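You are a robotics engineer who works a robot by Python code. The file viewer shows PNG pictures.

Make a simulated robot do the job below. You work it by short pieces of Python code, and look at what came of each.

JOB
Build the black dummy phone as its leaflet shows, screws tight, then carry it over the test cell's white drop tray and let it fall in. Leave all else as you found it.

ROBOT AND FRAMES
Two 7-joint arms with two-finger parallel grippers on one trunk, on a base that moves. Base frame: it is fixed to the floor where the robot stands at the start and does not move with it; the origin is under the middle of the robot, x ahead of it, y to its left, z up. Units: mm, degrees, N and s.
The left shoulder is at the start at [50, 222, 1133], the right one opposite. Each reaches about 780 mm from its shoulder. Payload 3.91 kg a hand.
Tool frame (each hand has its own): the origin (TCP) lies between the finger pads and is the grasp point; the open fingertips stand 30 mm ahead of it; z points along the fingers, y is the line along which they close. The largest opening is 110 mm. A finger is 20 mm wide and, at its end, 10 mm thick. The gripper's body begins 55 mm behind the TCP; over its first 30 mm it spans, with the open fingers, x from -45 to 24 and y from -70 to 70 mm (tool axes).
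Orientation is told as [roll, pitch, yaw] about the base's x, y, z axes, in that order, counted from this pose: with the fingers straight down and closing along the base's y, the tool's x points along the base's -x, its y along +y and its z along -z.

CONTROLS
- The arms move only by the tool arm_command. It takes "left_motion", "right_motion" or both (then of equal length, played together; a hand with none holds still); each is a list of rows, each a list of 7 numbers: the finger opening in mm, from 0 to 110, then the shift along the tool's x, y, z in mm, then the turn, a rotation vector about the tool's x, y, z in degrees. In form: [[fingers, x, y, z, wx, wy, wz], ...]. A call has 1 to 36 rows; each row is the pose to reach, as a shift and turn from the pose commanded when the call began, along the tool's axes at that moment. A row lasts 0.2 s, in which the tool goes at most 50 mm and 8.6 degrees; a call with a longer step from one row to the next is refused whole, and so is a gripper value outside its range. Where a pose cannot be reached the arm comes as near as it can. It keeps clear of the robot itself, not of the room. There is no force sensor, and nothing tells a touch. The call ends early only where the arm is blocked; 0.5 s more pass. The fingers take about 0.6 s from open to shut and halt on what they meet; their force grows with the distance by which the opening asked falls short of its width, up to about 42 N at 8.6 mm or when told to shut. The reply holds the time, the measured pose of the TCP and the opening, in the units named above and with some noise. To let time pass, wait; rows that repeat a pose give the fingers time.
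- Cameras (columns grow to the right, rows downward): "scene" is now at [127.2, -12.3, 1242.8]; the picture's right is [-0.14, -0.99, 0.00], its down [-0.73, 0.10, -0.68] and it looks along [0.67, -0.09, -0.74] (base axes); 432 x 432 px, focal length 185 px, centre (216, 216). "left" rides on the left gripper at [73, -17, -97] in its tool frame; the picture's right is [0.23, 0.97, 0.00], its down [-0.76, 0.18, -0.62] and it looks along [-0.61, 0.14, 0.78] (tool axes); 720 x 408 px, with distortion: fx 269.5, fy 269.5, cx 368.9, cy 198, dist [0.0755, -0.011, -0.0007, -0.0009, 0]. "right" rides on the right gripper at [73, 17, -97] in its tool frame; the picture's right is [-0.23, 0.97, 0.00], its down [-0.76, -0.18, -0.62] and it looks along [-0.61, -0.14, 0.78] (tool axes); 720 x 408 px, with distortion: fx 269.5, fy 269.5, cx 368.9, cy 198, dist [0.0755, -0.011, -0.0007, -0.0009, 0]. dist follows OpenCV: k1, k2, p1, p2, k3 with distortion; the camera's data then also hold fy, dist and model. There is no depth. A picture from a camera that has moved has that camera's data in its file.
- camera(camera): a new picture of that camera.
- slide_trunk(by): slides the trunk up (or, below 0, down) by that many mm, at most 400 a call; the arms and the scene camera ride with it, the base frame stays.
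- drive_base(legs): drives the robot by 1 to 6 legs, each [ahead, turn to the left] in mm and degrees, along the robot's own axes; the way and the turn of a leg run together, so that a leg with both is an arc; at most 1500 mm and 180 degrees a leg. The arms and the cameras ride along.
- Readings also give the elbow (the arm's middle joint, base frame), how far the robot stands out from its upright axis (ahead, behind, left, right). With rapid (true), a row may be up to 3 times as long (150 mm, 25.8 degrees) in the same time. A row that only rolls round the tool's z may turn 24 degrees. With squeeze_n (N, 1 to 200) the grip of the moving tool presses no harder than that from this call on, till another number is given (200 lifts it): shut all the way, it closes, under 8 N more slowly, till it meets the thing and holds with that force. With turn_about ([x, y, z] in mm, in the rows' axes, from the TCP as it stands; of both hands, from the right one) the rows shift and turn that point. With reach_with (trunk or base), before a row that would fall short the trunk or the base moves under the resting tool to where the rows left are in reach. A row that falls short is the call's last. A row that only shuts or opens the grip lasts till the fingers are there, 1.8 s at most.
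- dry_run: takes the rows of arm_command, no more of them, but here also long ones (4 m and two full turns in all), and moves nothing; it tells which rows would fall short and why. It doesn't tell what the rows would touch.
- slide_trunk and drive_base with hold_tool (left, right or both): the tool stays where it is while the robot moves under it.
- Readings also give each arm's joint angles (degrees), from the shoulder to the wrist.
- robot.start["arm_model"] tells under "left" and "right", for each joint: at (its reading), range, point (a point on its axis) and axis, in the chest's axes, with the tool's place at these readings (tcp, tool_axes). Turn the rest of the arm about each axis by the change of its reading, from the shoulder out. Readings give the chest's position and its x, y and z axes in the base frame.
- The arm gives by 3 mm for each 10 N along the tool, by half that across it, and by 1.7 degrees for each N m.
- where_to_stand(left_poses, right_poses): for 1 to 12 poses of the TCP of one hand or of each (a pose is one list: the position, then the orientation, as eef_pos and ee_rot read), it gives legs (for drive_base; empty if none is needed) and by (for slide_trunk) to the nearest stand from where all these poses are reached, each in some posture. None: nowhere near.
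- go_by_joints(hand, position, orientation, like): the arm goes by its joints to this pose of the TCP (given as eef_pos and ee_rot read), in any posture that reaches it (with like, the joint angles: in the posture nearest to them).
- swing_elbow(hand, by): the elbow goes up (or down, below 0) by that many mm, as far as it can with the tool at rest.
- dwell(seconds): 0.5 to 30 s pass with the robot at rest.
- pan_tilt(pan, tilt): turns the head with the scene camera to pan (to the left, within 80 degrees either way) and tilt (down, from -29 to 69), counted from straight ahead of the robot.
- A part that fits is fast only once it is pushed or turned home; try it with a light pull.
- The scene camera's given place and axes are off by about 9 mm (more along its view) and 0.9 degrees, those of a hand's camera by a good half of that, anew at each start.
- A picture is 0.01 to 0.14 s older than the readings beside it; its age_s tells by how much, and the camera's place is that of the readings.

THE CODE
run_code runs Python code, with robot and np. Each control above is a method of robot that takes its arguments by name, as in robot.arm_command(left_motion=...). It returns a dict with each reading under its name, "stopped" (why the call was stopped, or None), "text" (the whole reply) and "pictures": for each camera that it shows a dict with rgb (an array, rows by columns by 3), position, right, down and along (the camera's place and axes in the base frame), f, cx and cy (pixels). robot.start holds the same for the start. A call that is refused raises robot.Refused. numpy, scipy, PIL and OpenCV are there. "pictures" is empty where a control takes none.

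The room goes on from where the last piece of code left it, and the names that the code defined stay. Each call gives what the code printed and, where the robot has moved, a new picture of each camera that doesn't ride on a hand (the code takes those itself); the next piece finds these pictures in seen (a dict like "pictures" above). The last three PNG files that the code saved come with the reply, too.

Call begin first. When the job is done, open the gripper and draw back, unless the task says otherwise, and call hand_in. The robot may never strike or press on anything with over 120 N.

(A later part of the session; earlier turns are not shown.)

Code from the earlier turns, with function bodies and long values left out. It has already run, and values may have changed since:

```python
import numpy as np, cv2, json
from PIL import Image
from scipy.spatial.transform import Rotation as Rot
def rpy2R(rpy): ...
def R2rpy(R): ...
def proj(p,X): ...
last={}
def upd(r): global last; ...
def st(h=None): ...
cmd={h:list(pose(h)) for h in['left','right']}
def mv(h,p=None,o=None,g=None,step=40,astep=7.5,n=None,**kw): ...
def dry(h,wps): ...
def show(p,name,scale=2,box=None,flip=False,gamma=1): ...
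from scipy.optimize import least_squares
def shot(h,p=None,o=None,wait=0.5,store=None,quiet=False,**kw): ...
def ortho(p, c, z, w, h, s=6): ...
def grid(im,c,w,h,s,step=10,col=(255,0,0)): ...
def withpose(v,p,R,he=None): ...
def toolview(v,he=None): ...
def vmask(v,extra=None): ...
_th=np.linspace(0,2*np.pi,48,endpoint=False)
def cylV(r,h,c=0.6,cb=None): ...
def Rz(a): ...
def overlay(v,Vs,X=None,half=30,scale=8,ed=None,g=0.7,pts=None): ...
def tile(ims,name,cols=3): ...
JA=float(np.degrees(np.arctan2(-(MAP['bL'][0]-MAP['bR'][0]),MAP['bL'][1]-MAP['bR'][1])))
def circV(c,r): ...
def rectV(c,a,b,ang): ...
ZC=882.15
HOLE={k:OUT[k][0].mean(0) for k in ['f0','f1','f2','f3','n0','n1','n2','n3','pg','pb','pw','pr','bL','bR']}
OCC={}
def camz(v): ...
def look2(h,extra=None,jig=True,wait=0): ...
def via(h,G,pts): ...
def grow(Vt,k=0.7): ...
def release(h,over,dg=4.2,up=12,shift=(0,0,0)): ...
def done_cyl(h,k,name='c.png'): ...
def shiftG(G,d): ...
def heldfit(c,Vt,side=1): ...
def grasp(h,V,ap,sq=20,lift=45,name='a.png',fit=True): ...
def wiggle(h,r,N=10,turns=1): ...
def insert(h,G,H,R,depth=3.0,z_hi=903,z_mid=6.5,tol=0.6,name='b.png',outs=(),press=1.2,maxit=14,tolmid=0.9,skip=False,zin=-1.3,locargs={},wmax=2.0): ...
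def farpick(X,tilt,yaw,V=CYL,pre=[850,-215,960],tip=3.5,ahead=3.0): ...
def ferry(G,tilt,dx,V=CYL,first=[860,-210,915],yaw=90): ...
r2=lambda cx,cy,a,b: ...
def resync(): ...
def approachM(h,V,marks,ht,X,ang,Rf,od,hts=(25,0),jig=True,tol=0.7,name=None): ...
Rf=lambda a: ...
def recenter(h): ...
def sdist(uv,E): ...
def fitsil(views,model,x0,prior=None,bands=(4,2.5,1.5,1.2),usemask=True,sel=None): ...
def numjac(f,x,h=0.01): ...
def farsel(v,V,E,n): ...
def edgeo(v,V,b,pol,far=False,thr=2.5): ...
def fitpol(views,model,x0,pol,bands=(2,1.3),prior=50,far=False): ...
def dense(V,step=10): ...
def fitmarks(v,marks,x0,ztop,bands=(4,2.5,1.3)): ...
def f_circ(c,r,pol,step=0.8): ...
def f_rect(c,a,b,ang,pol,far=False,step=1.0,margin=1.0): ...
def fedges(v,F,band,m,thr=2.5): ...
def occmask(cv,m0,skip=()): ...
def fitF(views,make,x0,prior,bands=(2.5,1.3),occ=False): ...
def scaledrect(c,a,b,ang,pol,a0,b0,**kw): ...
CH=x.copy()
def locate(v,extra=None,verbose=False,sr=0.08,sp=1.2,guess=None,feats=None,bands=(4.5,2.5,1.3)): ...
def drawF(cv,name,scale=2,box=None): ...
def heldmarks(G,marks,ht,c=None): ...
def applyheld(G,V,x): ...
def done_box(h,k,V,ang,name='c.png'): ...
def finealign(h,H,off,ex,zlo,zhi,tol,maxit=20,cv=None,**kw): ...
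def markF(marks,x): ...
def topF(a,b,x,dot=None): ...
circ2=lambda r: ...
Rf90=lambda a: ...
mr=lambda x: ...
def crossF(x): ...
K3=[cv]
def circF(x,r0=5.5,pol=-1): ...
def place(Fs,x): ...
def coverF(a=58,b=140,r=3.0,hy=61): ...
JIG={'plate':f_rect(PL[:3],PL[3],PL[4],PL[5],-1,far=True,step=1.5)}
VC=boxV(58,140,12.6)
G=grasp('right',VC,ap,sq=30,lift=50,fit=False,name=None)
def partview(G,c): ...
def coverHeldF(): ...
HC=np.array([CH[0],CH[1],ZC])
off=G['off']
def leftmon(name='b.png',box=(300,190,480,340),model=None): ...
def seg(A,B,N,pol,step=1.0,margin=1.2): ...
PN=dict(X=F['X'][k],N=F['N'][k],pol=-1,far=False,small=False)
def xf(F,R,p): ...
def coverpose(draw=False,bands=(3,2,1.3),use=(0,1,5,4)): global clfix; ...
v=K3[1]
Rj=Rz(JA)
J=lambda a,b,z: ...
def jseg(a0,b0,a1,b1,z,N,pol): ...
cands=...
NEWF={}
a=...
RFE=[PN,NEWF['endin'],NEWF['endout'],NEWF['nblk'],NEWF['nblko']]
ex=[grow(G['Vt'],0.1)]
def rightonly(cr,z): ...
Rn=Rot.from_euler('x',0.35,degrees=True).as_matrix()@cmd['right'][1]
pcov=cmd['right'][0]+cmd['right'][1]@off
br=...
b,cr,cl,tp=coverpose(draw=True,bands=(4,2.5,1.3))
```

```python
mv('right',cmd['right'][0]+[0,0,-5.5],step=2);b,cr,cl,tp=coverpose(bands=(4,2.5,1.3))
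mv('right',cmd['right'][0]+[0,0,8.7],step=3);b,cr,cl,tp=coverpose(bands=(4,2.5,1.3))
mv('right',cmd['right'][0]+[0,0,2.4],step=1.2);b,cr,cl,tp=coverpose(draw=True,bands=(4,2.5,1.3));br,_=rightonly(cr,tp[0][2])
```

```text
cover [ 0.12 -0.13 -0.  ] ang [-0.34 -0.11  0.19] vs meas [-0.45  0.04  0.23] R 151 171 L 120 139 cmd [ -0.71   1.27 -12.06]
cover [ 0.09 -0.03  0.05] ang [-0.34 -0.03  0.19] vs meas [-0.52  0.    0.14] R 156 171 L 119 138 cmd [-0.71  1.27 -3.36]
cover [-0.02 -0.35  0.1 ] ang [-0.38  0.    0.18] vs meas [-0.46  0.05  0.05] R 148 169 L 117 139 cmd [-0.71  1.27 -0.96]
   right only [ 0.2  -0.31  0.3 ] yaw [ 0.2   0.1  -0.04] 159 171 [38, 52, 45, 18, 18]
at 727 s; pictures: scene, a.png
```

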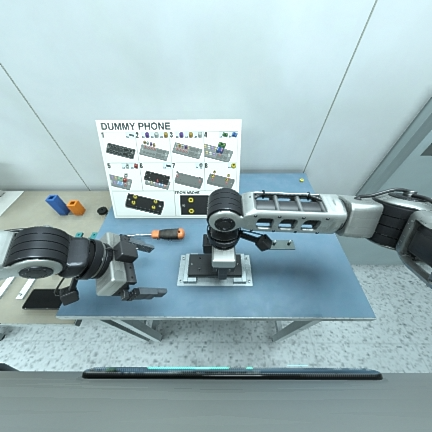

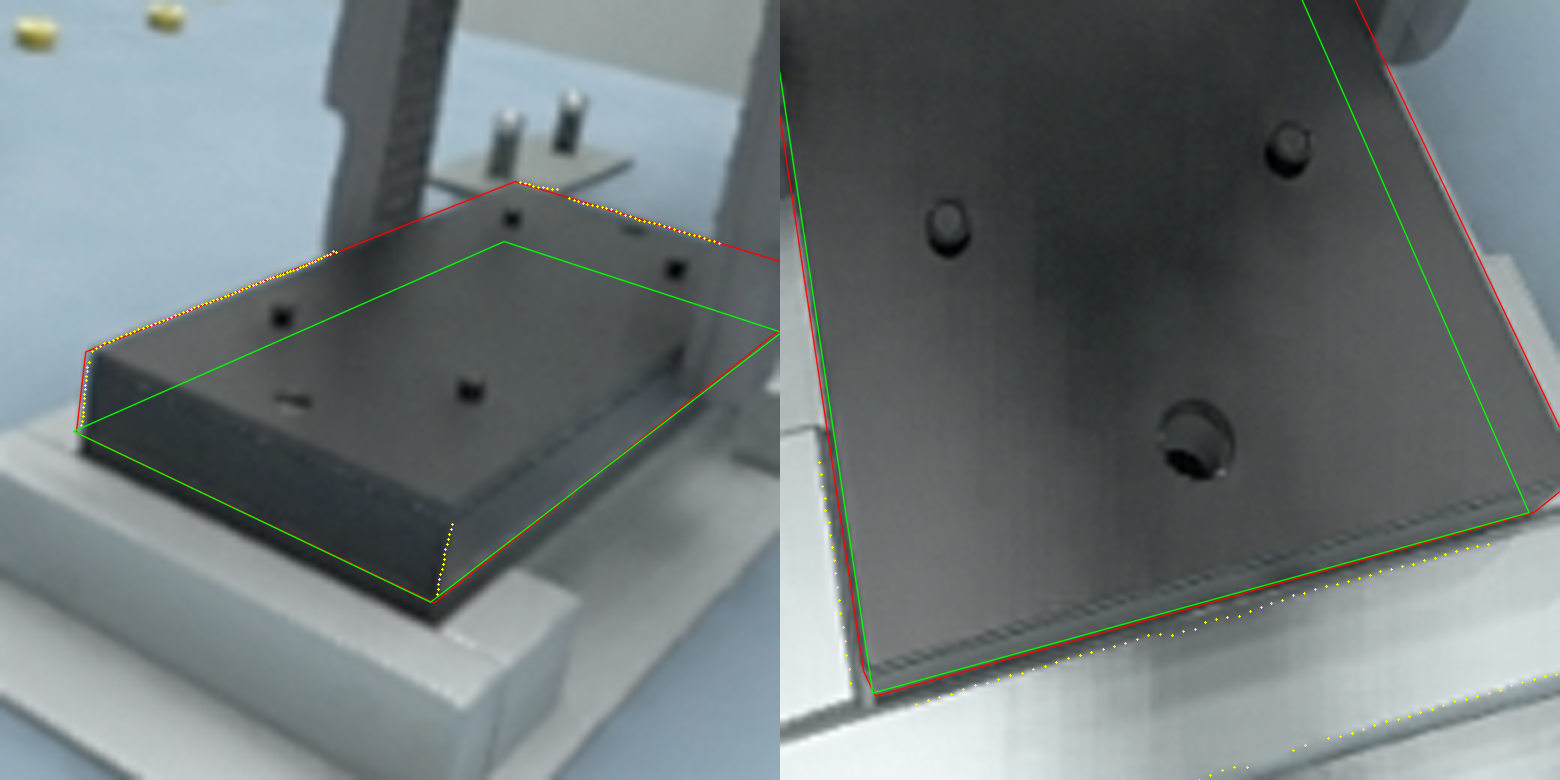

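```python
im0=cl['rgb'].copy()
mv('right',cmd['right'][0]+[0,0,1.6]);b,cr,cl,tp=coverpose(draw=True,bands=(4,2.5,1.3));br,_=rightonly(cr,tp[0][2])
tile([show(im0,'t.png',8,(310,60,440,180),flip=True,gamma=.6),show(cl['rgb'],'t.png',8,(310,60,440,180),flip=True,gamma=.6)],'b.png',2)
```

```text
cover [ 0.07 -0.05  2.26] ang [-0.21  0.14  0.24] vs meas [-0.61 -0.    0.74] R 143 172 L 119 138 cmd [-0.71  1.27  0.64]
   right only [ 0.39 -0.02  2.44] yaw [ 0.3   0.4  -0.02] 160 171 [37, 52, 46, 18, 18]
at 727 s; pictures: scene, a.png, t.png
```

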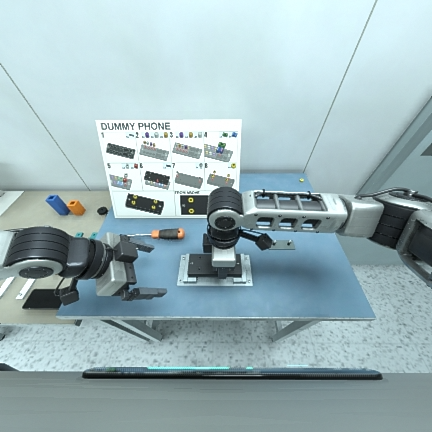

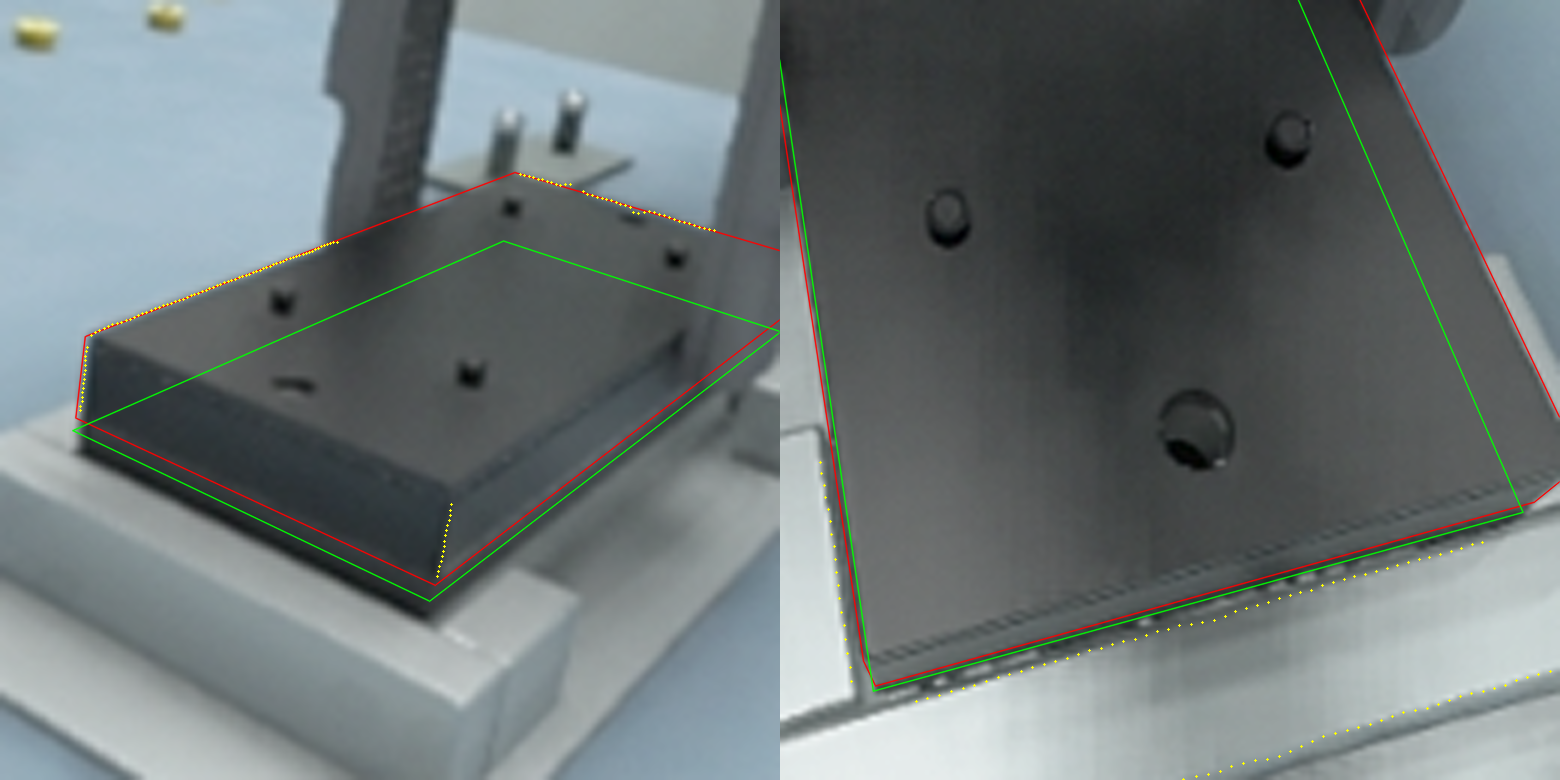

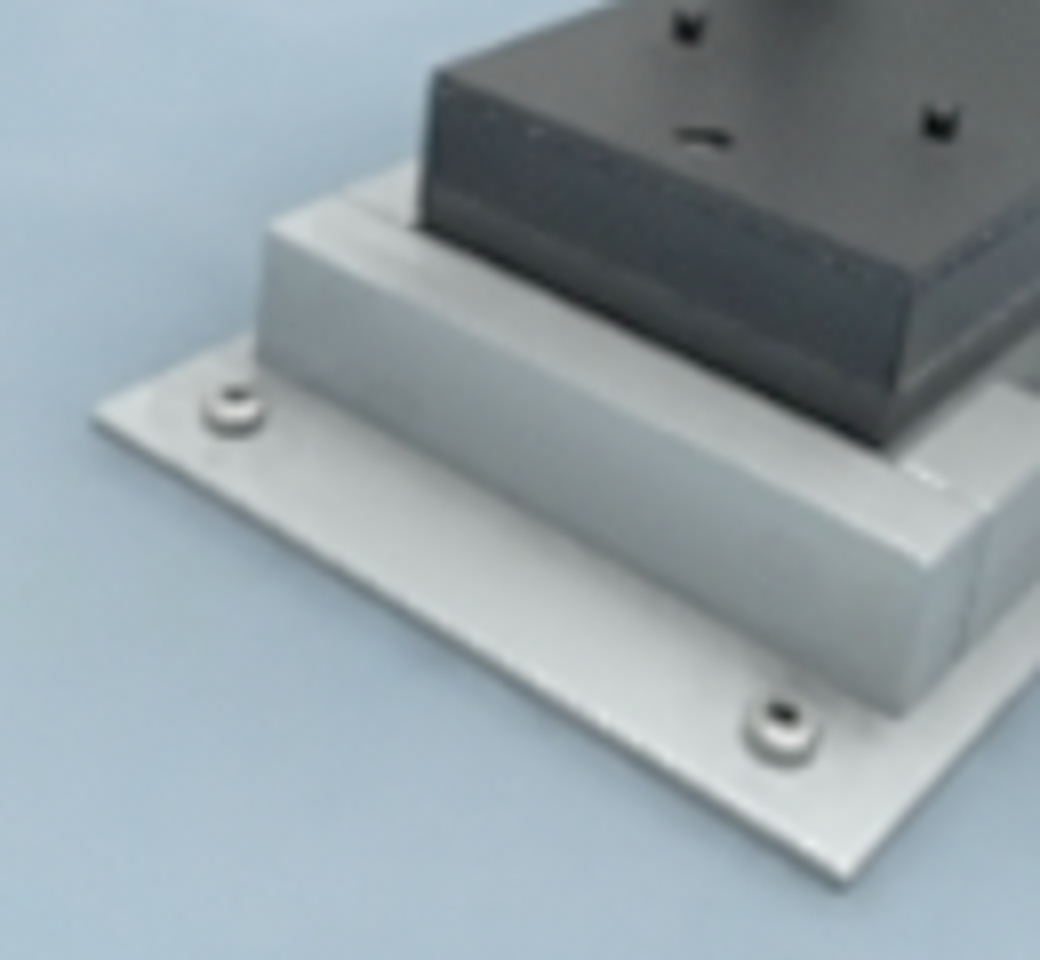

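```python
mv('right',cmd['right'][0]+[0,0,-4.5],step=1.5);b,cr,cl,tp=coverpose(bands=(4,2.5,1.3))
mv('right',cmd['right'][0]+[0,0,-2]);b,cr,cl,tp=coverpose(bands=(4,2.5,1.3))
mv('right',cmd['right'][0]+[0,0,2.5]);mv('right',g=66,n=2);mv('right',cmd['right'][0]+[0,0,35],g=110,step=12)
mv('left',[620,270,1000],[0,-10,-60])
ZCV=ZC+12.6
OCC.clear();OCC['cov']=VC@Rz(JA).T+HC
JF={**JIG,**{k:NEWF[k] for k in []}}
PV=[]
for p,o in [([636,-10,960],[0,0,90]),([660,8,965],[0,0,0]),([636,30,960],[0,0,-80]),([625,5,945],[0,-35,0]),([700,-50,945],[0,0,0]),([700,70,955],[0,0,0])]:
    t=dry('right',[(p,o)])
    if 'every row' not in t: print(t);continue
    mv('right',p,o);PV.append(look2('right',jig=False,wait=0.5))
COVF=[dict(F,top=True) for F in place(coverF(r=2.9),[HC[0],HC[1],ZCV,JA])]
CF={'cov':COVF[0],'hR':COVF[1],'hL':COVF[2]}
PV=[locate(v,feats=CF,verbose=True) for v in PV]
ims=[]
for v in PV:
    for k in('bL','bR'):
        uv=proj(v,HOLE[k])[0]
        if 10<uv[0]<710 and 5<uv[1]<260: ims.append(overlay(v,[circV([*HOLE[k][:2],ZCV],3),circV(HOLE[k],2.55)],half=12,scale=12,g=.5))
tile(ims,'a.png',5);show(PV[3],'b.png',4,(200,0,560,240),flip=True,gamma=.7);
```

```text
cover [ 0.14 -0.02  0.05] ang [-0.37  0.    0.17] vs meas [-0.23 -0.09 -0.14] R 156 172 L 112 140 cmd [-0.71  1.27 -3.86]
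cover [0.12 0.02 0.04] ang [-0.39 -0.08  0.17] vs meas [-0.3  -0.03 -0.1 ] R 156 171 L 116 139 cmd [-0.71  1.27 -5.86]
loc [636.98 -12.1  961.98] [ 0.12  0.01 89.88] vs meas [-0.58 -0.8  -0.18 -0.11  0.02 -0.12] n 270 228 med 0.09 sd [0.1  0.11 0.11] {'cov': 219, 'hR': 31, 'hL': 20}
loc [659.99   7.32 967.79] [-0.01 -0.07 -0.23] vs meas [-0.39 -0.64 -0.62 -0.01  0.03 -0.13] n 212 171 med 0.12 sd [0.13 0.12 0.07] {'cov': 163, 'hR': 27, 'hL': 22}
loc [636.36  29.39 963.22] [ -0.04  -0.15 -80.01] vs meas [-0.22  0.15 -0.21 -0.06  0.03 -0.01] n 267 236 med 0.12 sd [0.12 0.1  0.1 ] {'cov': 219, 'hR': 25, 'hL': 23}
loc [624.52   3.91 946.48] [  0.2  -35.14  -0.15] vs meas [-1.73  0.02 -1.28  0.   -0.24 -0.05] n 228 201 med 0.10 sd [0.14 0.09 0.04] {'cov': 169, 'hR': 31, 'hL': 28}
loc [700.62 -50.04 947.31] [ 0.21 -0.3   0.  ] vs meas [-0.83  0.15 -0.16  0.01  0.   -0.1 ] n 97 97 med 0.07 sd [0.27 0.27 1.2 ] {'cov': 97}
loc [698.78  69.92 958.63] [ 0.01 -0.1   0.01] vs meas [-0.53  0.32 -0.08  0.01 -0.    0.01] n 168 147 med 0.08 sd [0.1  0.1  0.22] {'cov': 128, 'hR': 28, 'hL': 12}
at 747 s; pictures: scene, a.png, b.png
```

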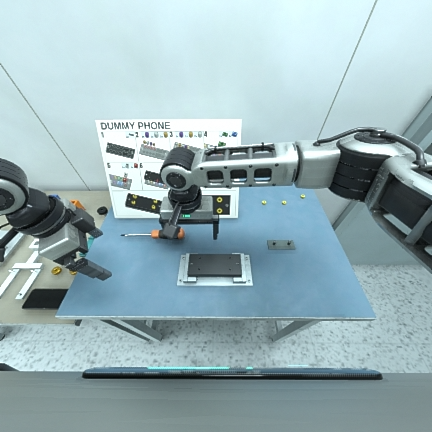

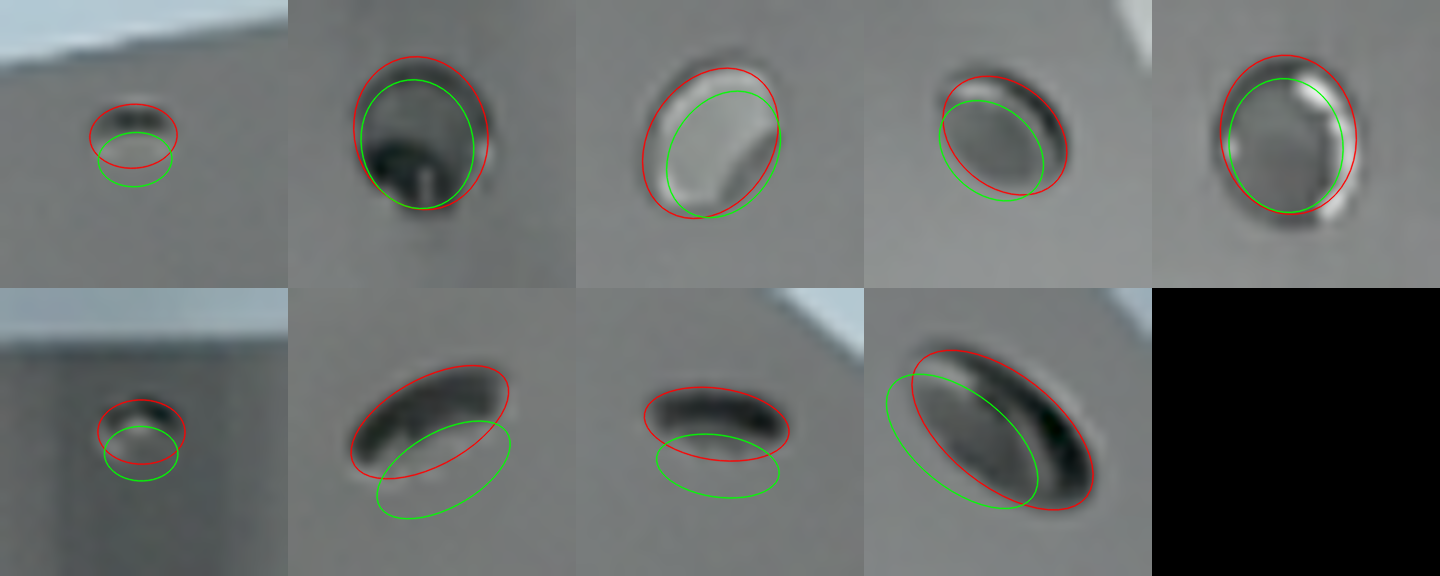

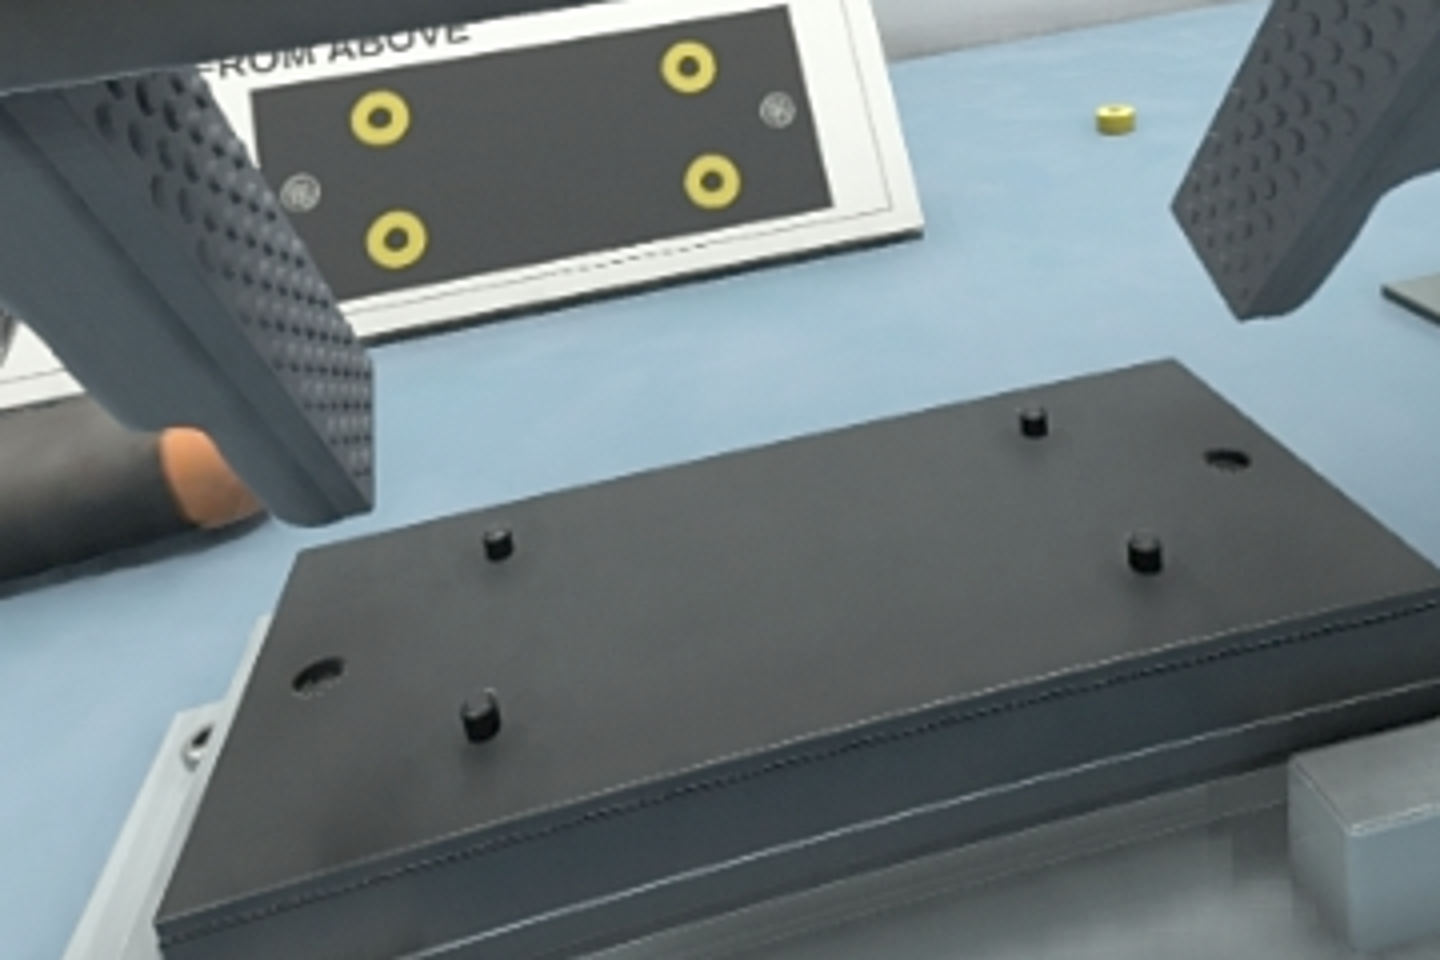

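```python
mv('right',[680,-60,975],[0,0,0])
SC=[]
for p,o in [([745,-190,925],[0,0,0]),([720,-190,925],[0,0,0]),([714,-200,925],[0,0,90]),([690,-190,915],[0,-45,0]),([714,-205,915],[0,-45,90])]:
    t=dry('right',[(p,o)])
    if 'every row' not in t: print(t);continue
    mv('right',p,o);SC.append(look2('right',jig=False,wait=0.5))
tile([overlay(v,[],X=[714,y,877],half=20,scale=9,g=.8) for y in(-168,-212) for v in SC],'a.png',5)
c0=(714,-190)
tile([grid(ortho(SC[i],c0,880,80,30,12),c0,80,30,12,5) for i in (0,1,2)],'b.png',1)
```

```text
at 763 s; pictures: scene, a.png, b.png
```

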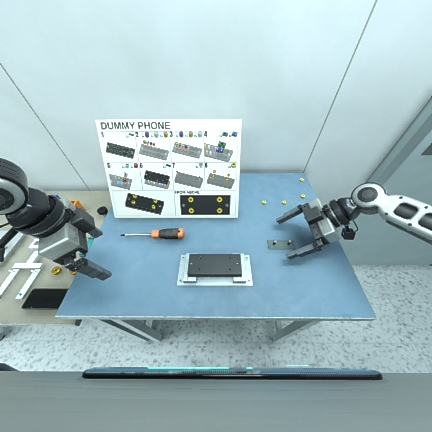

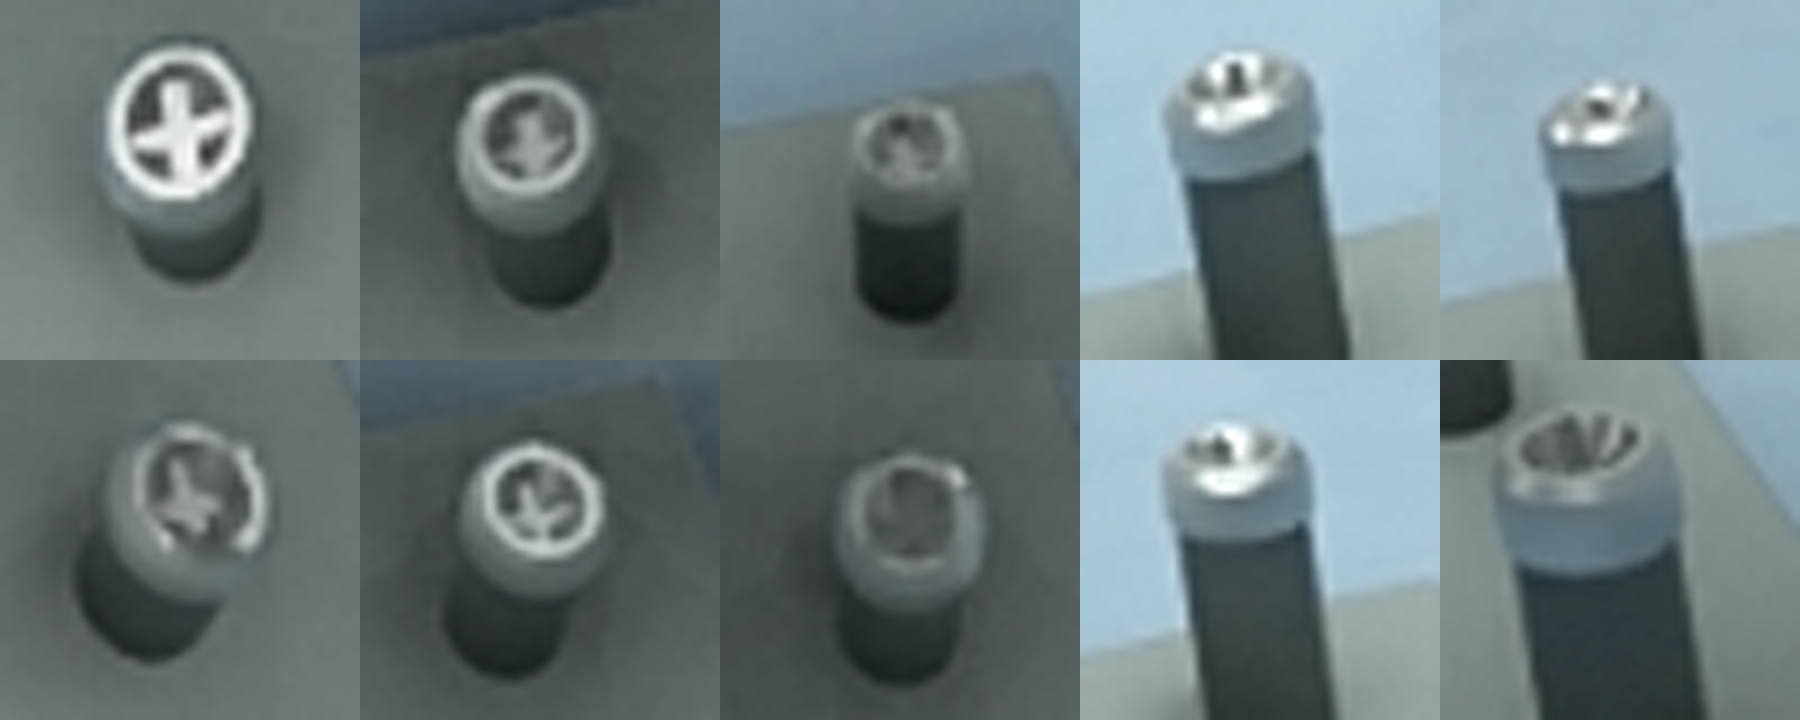

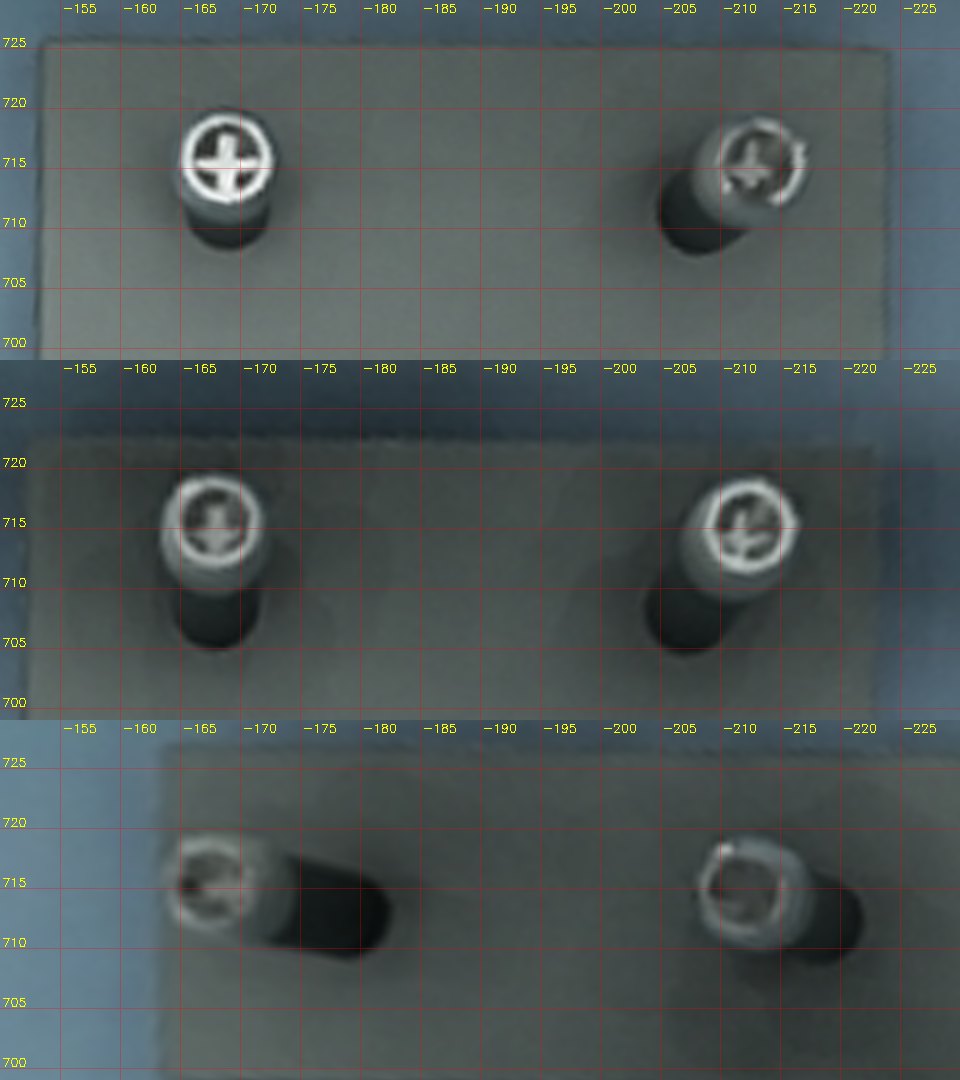

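```python
def ring(r,z): return np.c_[r*np.cos(_th),r*np.sin(_th),np.full(48,z)]
HEAD=lambda r=4.5,h=4.2:np.concatenate([ring(r,0),ring(r,h-1.6),ring(r-0.8,h)])
for v in SC[3:]:
    for y in (-168,-212.2):
        x,inf=fitsil([v],lambda x:HEAD(x[3],x[4])+x[:3],[715.2,y,875.8,4.5,4.2],prior=[.7,.7,.7,.3,.5],bands=(3,2,1.3));print(x,inf['inl'],inf['n'])
def screwF(x,zs=863.0):
    a=f_circ([x[0],x[1],zs],4.0,1,0.5);a['near']=True
    b=f_circ([x[0],x[1],x[2]],2.9,1,0.5)
    return [a,b]
for v in SC[:3]:
    for y in (-168,-212.2):
        x,inf=fitF([v],lambda x:screwF(x,x[3]),[715.2,y,880,863],[1,1,.5,1],bands=(3,2,1.3));print(x,inf['inl'],inf['n'])
RS=rpy2R([0,0,90])
mv('right',[714,-190,950],RS,g=24,astep=7)
Xs=np.array([715.2,-168,880.]);ods=np.array([0,0,26.1]);bias=np.zeros(3)
def screwapproach(Xs,hts=(14,6,0)):
    bias=np.zeros(3);ims=[]
    for k,dz in enumerate(hts):
        for it in range(5 if k==len(hts)-1 else 1):
            mv('right',Xs+[0,0,dz]-RS@ods+bias,RS,step=20);cv=look2('right',jig=False)
            x,inf=fitF([cv],lambda x:screwF([x[0],x[1],880],863),Xs[:2],[2,2],bands=(3,2,1.3));Xs[:2]=x
            p,Rt=cv['tool'];e=Xs+[0,0,dz]-(p+Rt@ods);bias+=0.6*(cmd['right'][0]+RS@ods-(p+Rt@ods)-bias);print(dz,x,inf['inl'],inf['n'],'e',e)
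            if np.abs(e[:2]).max()<0.45 and abs(e[2])<0.6: break
        ims.append(overlay(cv,[HEAD()+Xs-[0,0,4.2],cylV(4,12.8,0)+Xs-[0,0,17]],half=30,scale=9,ed=inf['ed'][0]))
    tile(ims,'a.png',3);return cv
cv=screwapproach(Xs)
```

```text
[ 715.07 -167.89  872.88    4.05    7.34] 29 32
[ 715.08 -211.9   874.4     4.08    5.64] 20 26
[ 713.7  -167.67  877.43    4.43    3.32] 27 40
[ 716.35 -212.16  876.2     6.44    1.65] 18 33
[ 715.76 -168.89  879.97  861.61] 58 58
[ 715.24 -213.2   880.1   862.  ] 55 58
[ 715.58 -168.02  879.75  861.39] 59 59
[ 715.2  -212.52  879.65  861.26] 57 59
[ 715.26 -167.58  879.89  861.79] 53 58
[ 714.79 -211.92  879.91  861.33] 58 60
14 [ 714.8  -166.76] 36 59 e [-1.82 -0.89 -2.42]
6 [ 714.38 -167.15] 38 57 e [-0.4  -0.85 -0.65]
0 [ 714.04 -167.42] 40 59 e [0.59 0.17 0.  ]
0 [ 714.8 -167.3] 43 59 e [0.3  0.84 0.37]
0 [ 714.83 -167.27] 43 59 e [0.37 0.78 0.37]
0 [ 714.94 -168.2 ] 40 58 e [-0.47  0.93 -0.37]
0 [ 714.74 -168.24] 38 57 e [-0.61  0.88 -0.46]
at 770 s; pictures: scene, a.png
```

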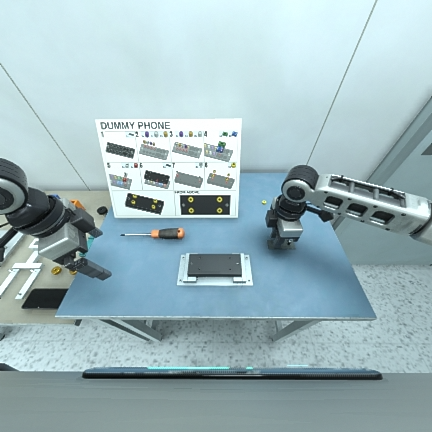

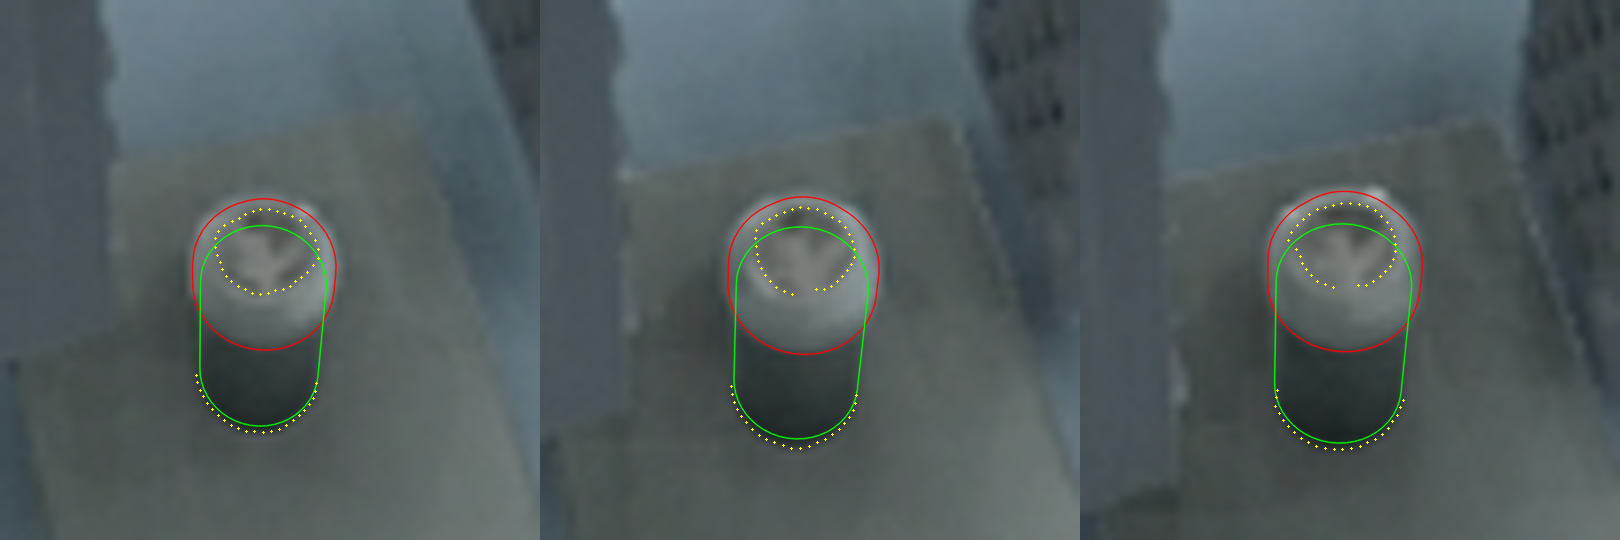

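```python
import inspect
st()
c=shot('right',wait=0)
show(c,'a.png',2,flip=True,gamma=0.7)
cv=look2('right',jig=False)
tile([overlay(cv,[HEAD()+Xs-[0,0,4.2]],half=45,scale=10)],'b.png',1)
print(cv['tool'][0],R2rpy(cv['tool'][1]),Xs)
```

```text
left W [ 621.07  267.13 1004.9 ] rpy [ -0.4  -9.8 -60.1] open 110.1 q [103.4, 81.4, -115.8, 134.3, 84.1, -70.0, -7.0] elb [ 422.7   512.73 1243.5 ]
right W [ 715.61 -168.82  906.5 ] rpy [ 0.1  0.1 89.8] open 24.0 q [56.9, 41.5, -75.3, 104.2, 64.5, -88.3, -30.2] elb [ 554.46 -406.12 1115.1 ]
t 769.5 stopped None
True err [ 1.37 -1.34  2.01] [-0.1  0.1 -0.2] [56.9, 41.5, -75.3, 104.2, 64.5, -88.3, -30.2]
[ 715.4  -169.07  906.56] [ 0.1  0.1 89.8] [ 714.74 -168.24  880.  ]
at 770 s; pictures: a.png, b.png
```

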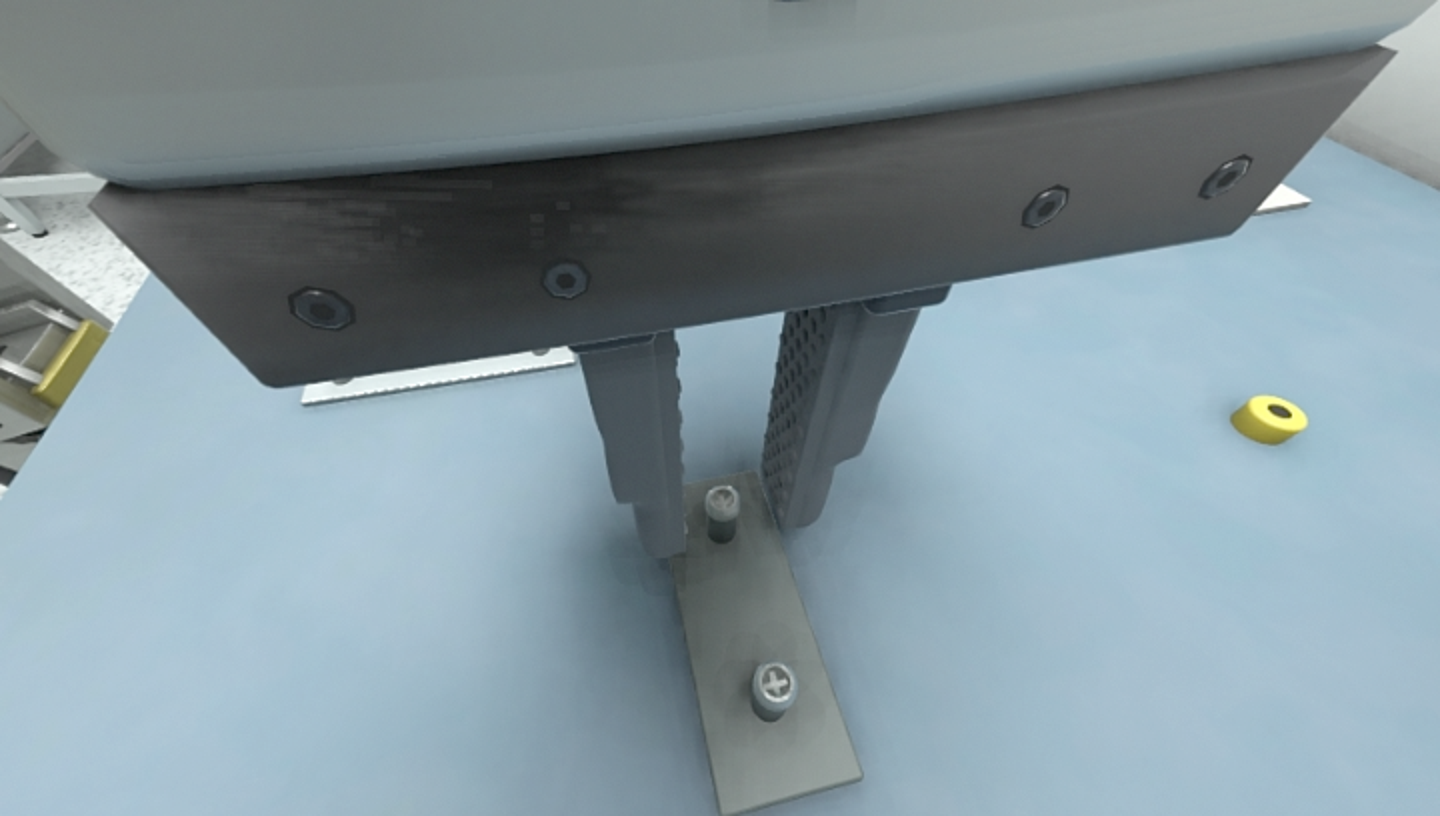

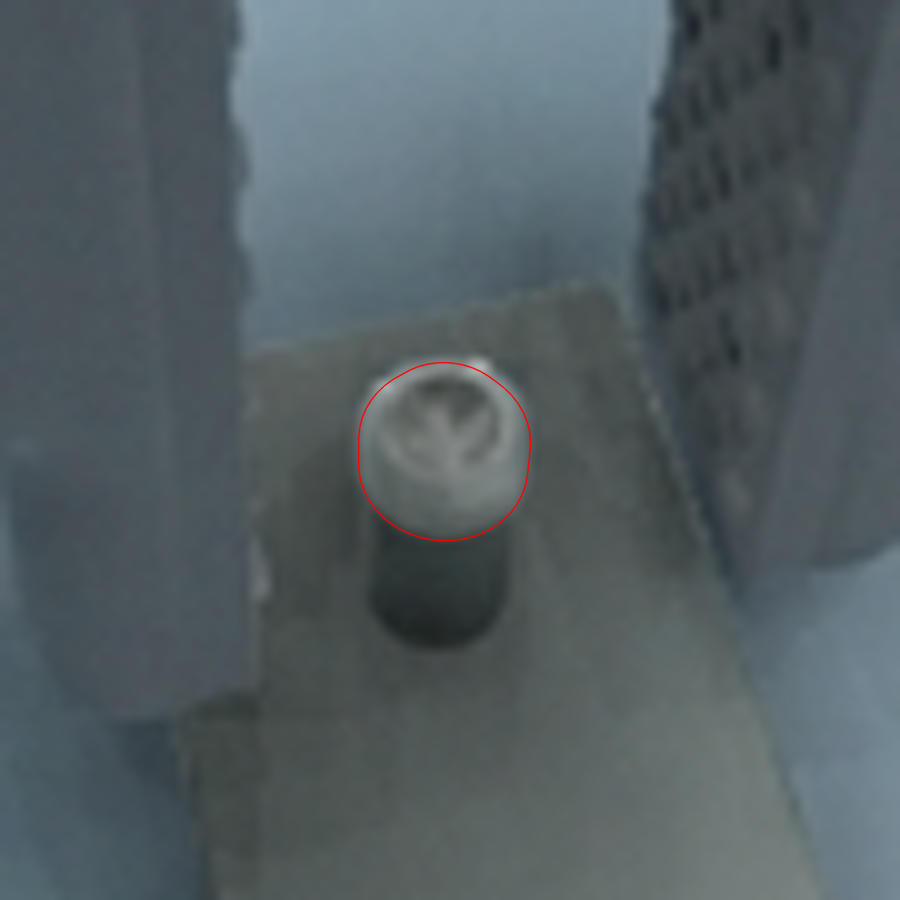

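```python
def screwrel(Xs,n=1):
    es=[]
    for i in range(n):
        cv=look2('right',jig=False)
        x,inf=fitF([cv],lambda x:screwF([x[0],x[1],880],861.5),Xs[:2],[2,2],bands=(3,2,1.3))
        x2,inf2=fitsil([cv],lambda x:HEAD()+[x[0],x[1],875.8],x,prior=[2,2],bands=(2,1.3))
        p,Rt=cv['tool'];e=np.r_[x,880]-(p+Rt@ods);e2=np.r_[x2,880]-(p+Rt@ods)
        print('F',x,inf['inl'],inf['n'],'e',e,'sil',x2,inf2['inl'],inf2['n'],'e2',e2);es.append(e)
    return np.mean(es,0),cv
e,cv=screwrel(Xs,2)
for it in range(4):
    if np.abs(e[:2]).max()<0.4: break
    mv('right',cmd['right'][0]+np.r_[e[:2]*0.8,0],RS);e,cv=screwrel(Xs,1)
st('right')
```

```text
F [ 714.79 -168.06] 53 57 e [-0.56  1.05 -0.46] sil [ 714.75 -167.98] 53 56 e2 [-0.6   1.14 -0.46]
F [ 714.8  -168.07] 52 56 e [-0.56  1.05 -0.46] sil [ 714.76 -167.97] 53 56 e2 [-0.59  1.14 -0.46]
F [ 715.   -166.28] 55 57 e [ 0.76  0.51 -2.57] sil [ 714.88 -166.15] 48 55 e2 [ 0.64  0.63 -2.57]
F [ 715.7  -166.45] 59 59 e [-0.5  -0.74 -1.43] sil [ 715.6  -166.31] 50 55 e2 [-0.6  -0.6  -1.43]
F [ 715.35 -168.36] 58 59 e [-0.63  0.11 -0.59] sil [ 715.21 -168.34] 47 56 e2 [-0.76  0.13 -0.59]
F [ 715.65 -166.61] 49 57 e [ 0.66  0.76 -2.13] sil [ 715.63 -166.51] 51 55 e2 [ 0.63  0.87 -2.13]
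right W [ 714.62 -167.06  908.4 ] rpy [-0.   0.1 89.8] open 24.0 q [56.9, 41.4, -75.3, 104.4, 64.4, -88.4, -30.0] elb [ 557.28 -406.22 1116.6 ]
t 771.4 stopped None
at 771 s; pictures: scene
```

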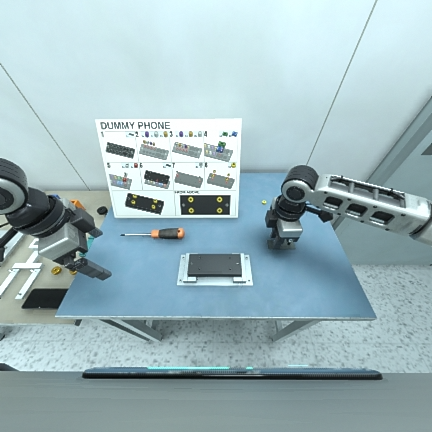

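```python
for i in range(3):
    c=shot('right',wait=0.5,quiet=True);print(c['pose'][0],camz(c),c['q'],c['chest'][0] if isinstance(c['chest'],tuple) else c['chest'])
print(cmd['right'][0])
```

```text
[ 714.52 -167.1   908.3 ] [ 714.83 -167.36  908.16] [56.9, 41.4, -75.3, 104.4, 64.4, -88.4, -30.0] [ 306.69   -0.31 1239.1 ]
[ 714.52 -167.1   908.3 ] [ 714.9  -167.36  908.17] [56.9, 41.4, -75.3, 104.4, 64.4, -88.4, -30.0] [ 306.78   -0.28 1239.1 ]
[ 714.52 -167.1   908.4 ] [ 714.94 -167.35  908.23] [56.9, 41.4, -75.3, 104.4, 64.4, -88.4, -30.0] [ 306.78   -0.28 1239.1 ]
[ 713.49 -166.74  904.49]
at 773 s; pictures: scene
```

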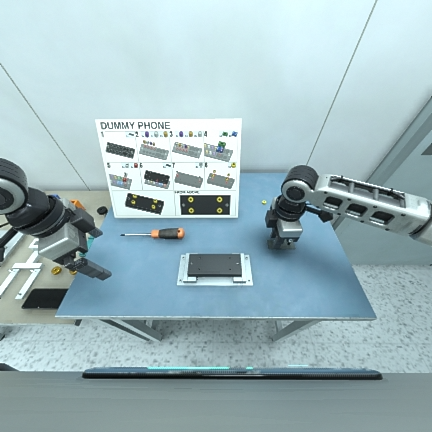

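```python
SV=[]
def two():
    cv=look2('right',jig=False);xs=[]
    for X0 in ([715,-167.5],[715,-212]):
        x,inf=fitF([cv],lambda x:screwF([x[0],x[1],880],861.5),X0,[2,2],bands=(3,2,1.3))
        x2,inf2=fitsil([cv],lambda x:HEAD()+[x[0],x[1],875.8],x,prior=[2,2],bands=(2,1.3))
        xs.append((x+x2)/2)
    SV.append((cv,xs));print(cv['tool'][0],xs[0],xs[1],'sep %.2f'%np.linalg.norm(xs[0]-xs[1]));return cv,xs
def twoest():
    s=np.mean([np.linalg.norm(x[0]-x[1]) for _,x in SV]);cv,xs=SV[-1];k=s/np.linalg.norm(xs[0]-xs[1])
    X=cv['position']+k*(np.r_[xs[0],880]-cv['position']);p,Rt=cv['tool'];return X-(p+Rt@ods),s
two()
p0=cmd['right'][0].copy()
for d in [(0,0,3),(1.5,0,5),(-1.5,1,2),(0,-1,4),(1,1,1),(0,0,-1.5)]:
    mv('right',p0+d,RS);two()
print(twoest())
```

```text
[ 714.94 -167.35  908.23] [ 715.6  -166.56] [ 714.95 -211.46] sep 44.91
[ 715.06 -167.39  910.01] [ 715.51 -167.37] [ 714.92 -211.78] sep 44.41
[ 715.48 -167.25  912.33] [ 714.8  -166.98] [ 714.19 -211.46] sep 44.48
[ 711.99 -165.02  910.18] [ 713.64 -167.03] [ 715.54 -211.97] sep 44.98
[ 715.22 -167.8   911.77] [ 714.84 -167.15] [ 714.34 -211.51] sep 44.36
[ 715.66 -166.79  908.96] [ 715.21 -167.15] [ 714.7  -211.61] sep 44.46
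[ 714.48 -168.12  906.12] [ 715.03 -167.42] [ 714.52 -212.  ] sep 44.58
(array([ 0.6 ,  0.77, -0.06]), np.float64(44.59712958259515))
at 776 s; pictures: scene
```

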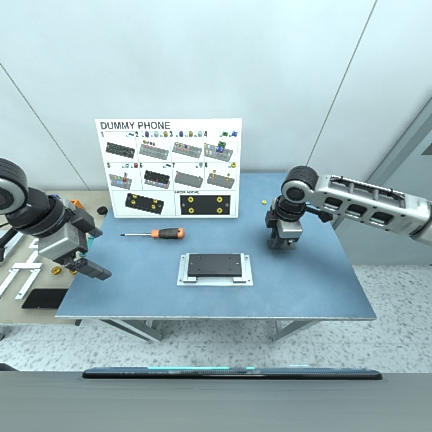

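```python
SV.pop(3)
for it in range(5):
    e,s=twoest();print('e',e,s)
    if np.abs(e[:2]).max()<0.45 and abs(e[2])<0.6: break
    mv('right',cmd['right'][0]+e*0.7,RS);upd(robot.dwell(seconds=0.5));two()
print(twoest())
```

```text
e [0.57 0.67 0.11] 44.53345352350154
[ 714.8  -167.36  906.13] [ 714.46 -166.6 ] [ 713.96 -211.23] sep 44.63
e [-0.38  0.68  0.19] 44.54679351748462
[ 715.58 -166.16  906.51] [ 715.32 -166.34] [ 714.75 -211.07] sep 44.73
e [-0.34 -0.38  0.04] 44.5701220694192
(array([-0.34, -0.38,  0.04]), np.float64(44.5701220694192))
at 778 s; pictures: scene
```

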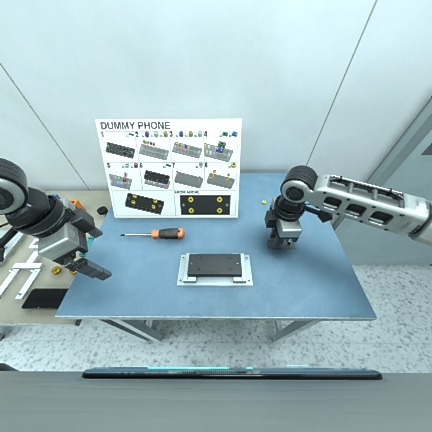

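```python
e1,_=twoest();cv0=SV[-1][0]
mv('right',cmd['right'][0],RS,g=13,n=2,squeeze_n=15)
mv('right',cmd['right'][0],RS,g=0,n=6,squeeze_n=15);print(last['right_opening'])
c1=shot('right',wait=0.5)
mv('right',cmd['right'][0]+[0,0,4],RS,n=3);c2=shot('right',wait=0.5);print(last['right_opening'])
Vh=HEAD()*[1,1,-1]+[0,0,30.3]
tile([overlay(toolview(c),Vh,half=40,scale=9) for c in (c1,c2)],'a.png',2)
```

```text
8.2
True err [ 1.   -0.73  3.2 ] [-0.1  0.1 -0.2] [56.7, 41.2, -75.2, 104.1, 64.3, -88.4, -30.1]
True err [ 1.81 -1.17  2.  ] [-0.1  0.1 -0.2] [57.1, 41.2, -75.0, 104.3, 64.8, -88.9, -30.1]
8.1
at 783 s; pictures: scene, a.png
```

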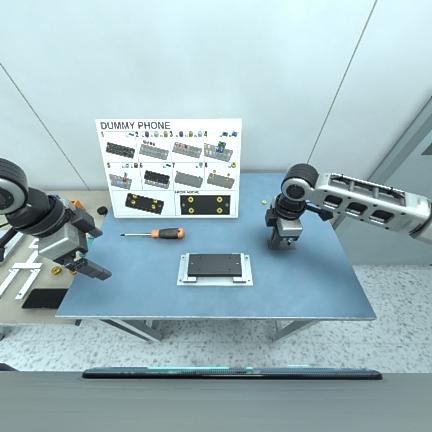

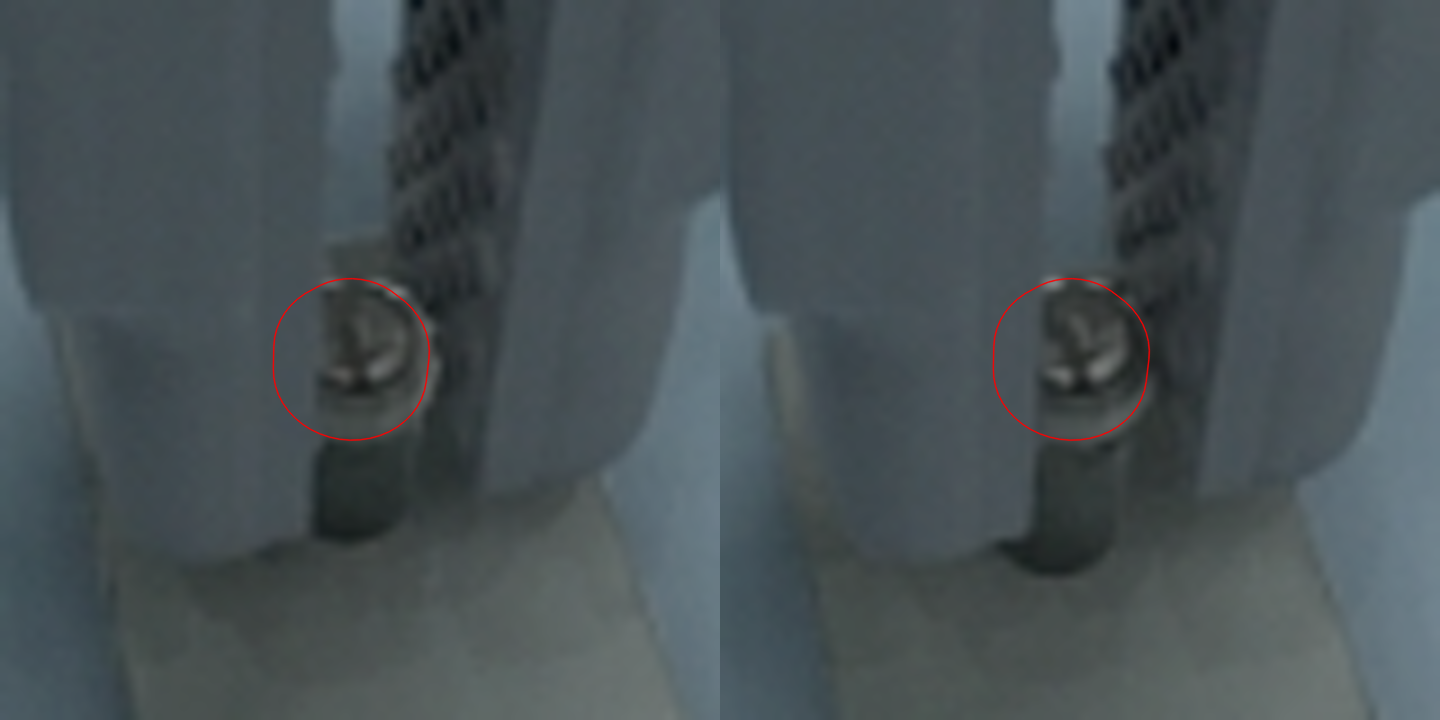

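```python
mv('right',cmd['right'][0]+[0,0,18],RS,step=3);c3=shot('right',wait=0.5);print(last['right_opening'])
mv('right',cmd['right'][0]+[0,0,25],RS,step=10);c4=shot('right',wait=0.5);print(last['right_opening'])
tile([overlay(toolview(c),Vh,half=40,scale=9) for c in (c3,c4)],'a.png',2)
print(dry('right',[([650,-20,955],RS)]))
print(dry('left',[([620,100,955],[0,-40,-80])]))
```

```text
True err [ 2.14 -0.08  3.  ] [-0.1  0.1 -0.2] [58.6, 41.4, -73.8, 105.9, 66.3, -91.1, -29.3]
8.1
True err [ 1.92 -0.06  2.9 ] [-0.1  0.1 -0.2] [60.8, 41.9, -72.1, 107.8, 68.9, -94.2, -28.4]
8.1
every row is in reach
every row is in reach
at 786 s; pictures: scene, a.png
```

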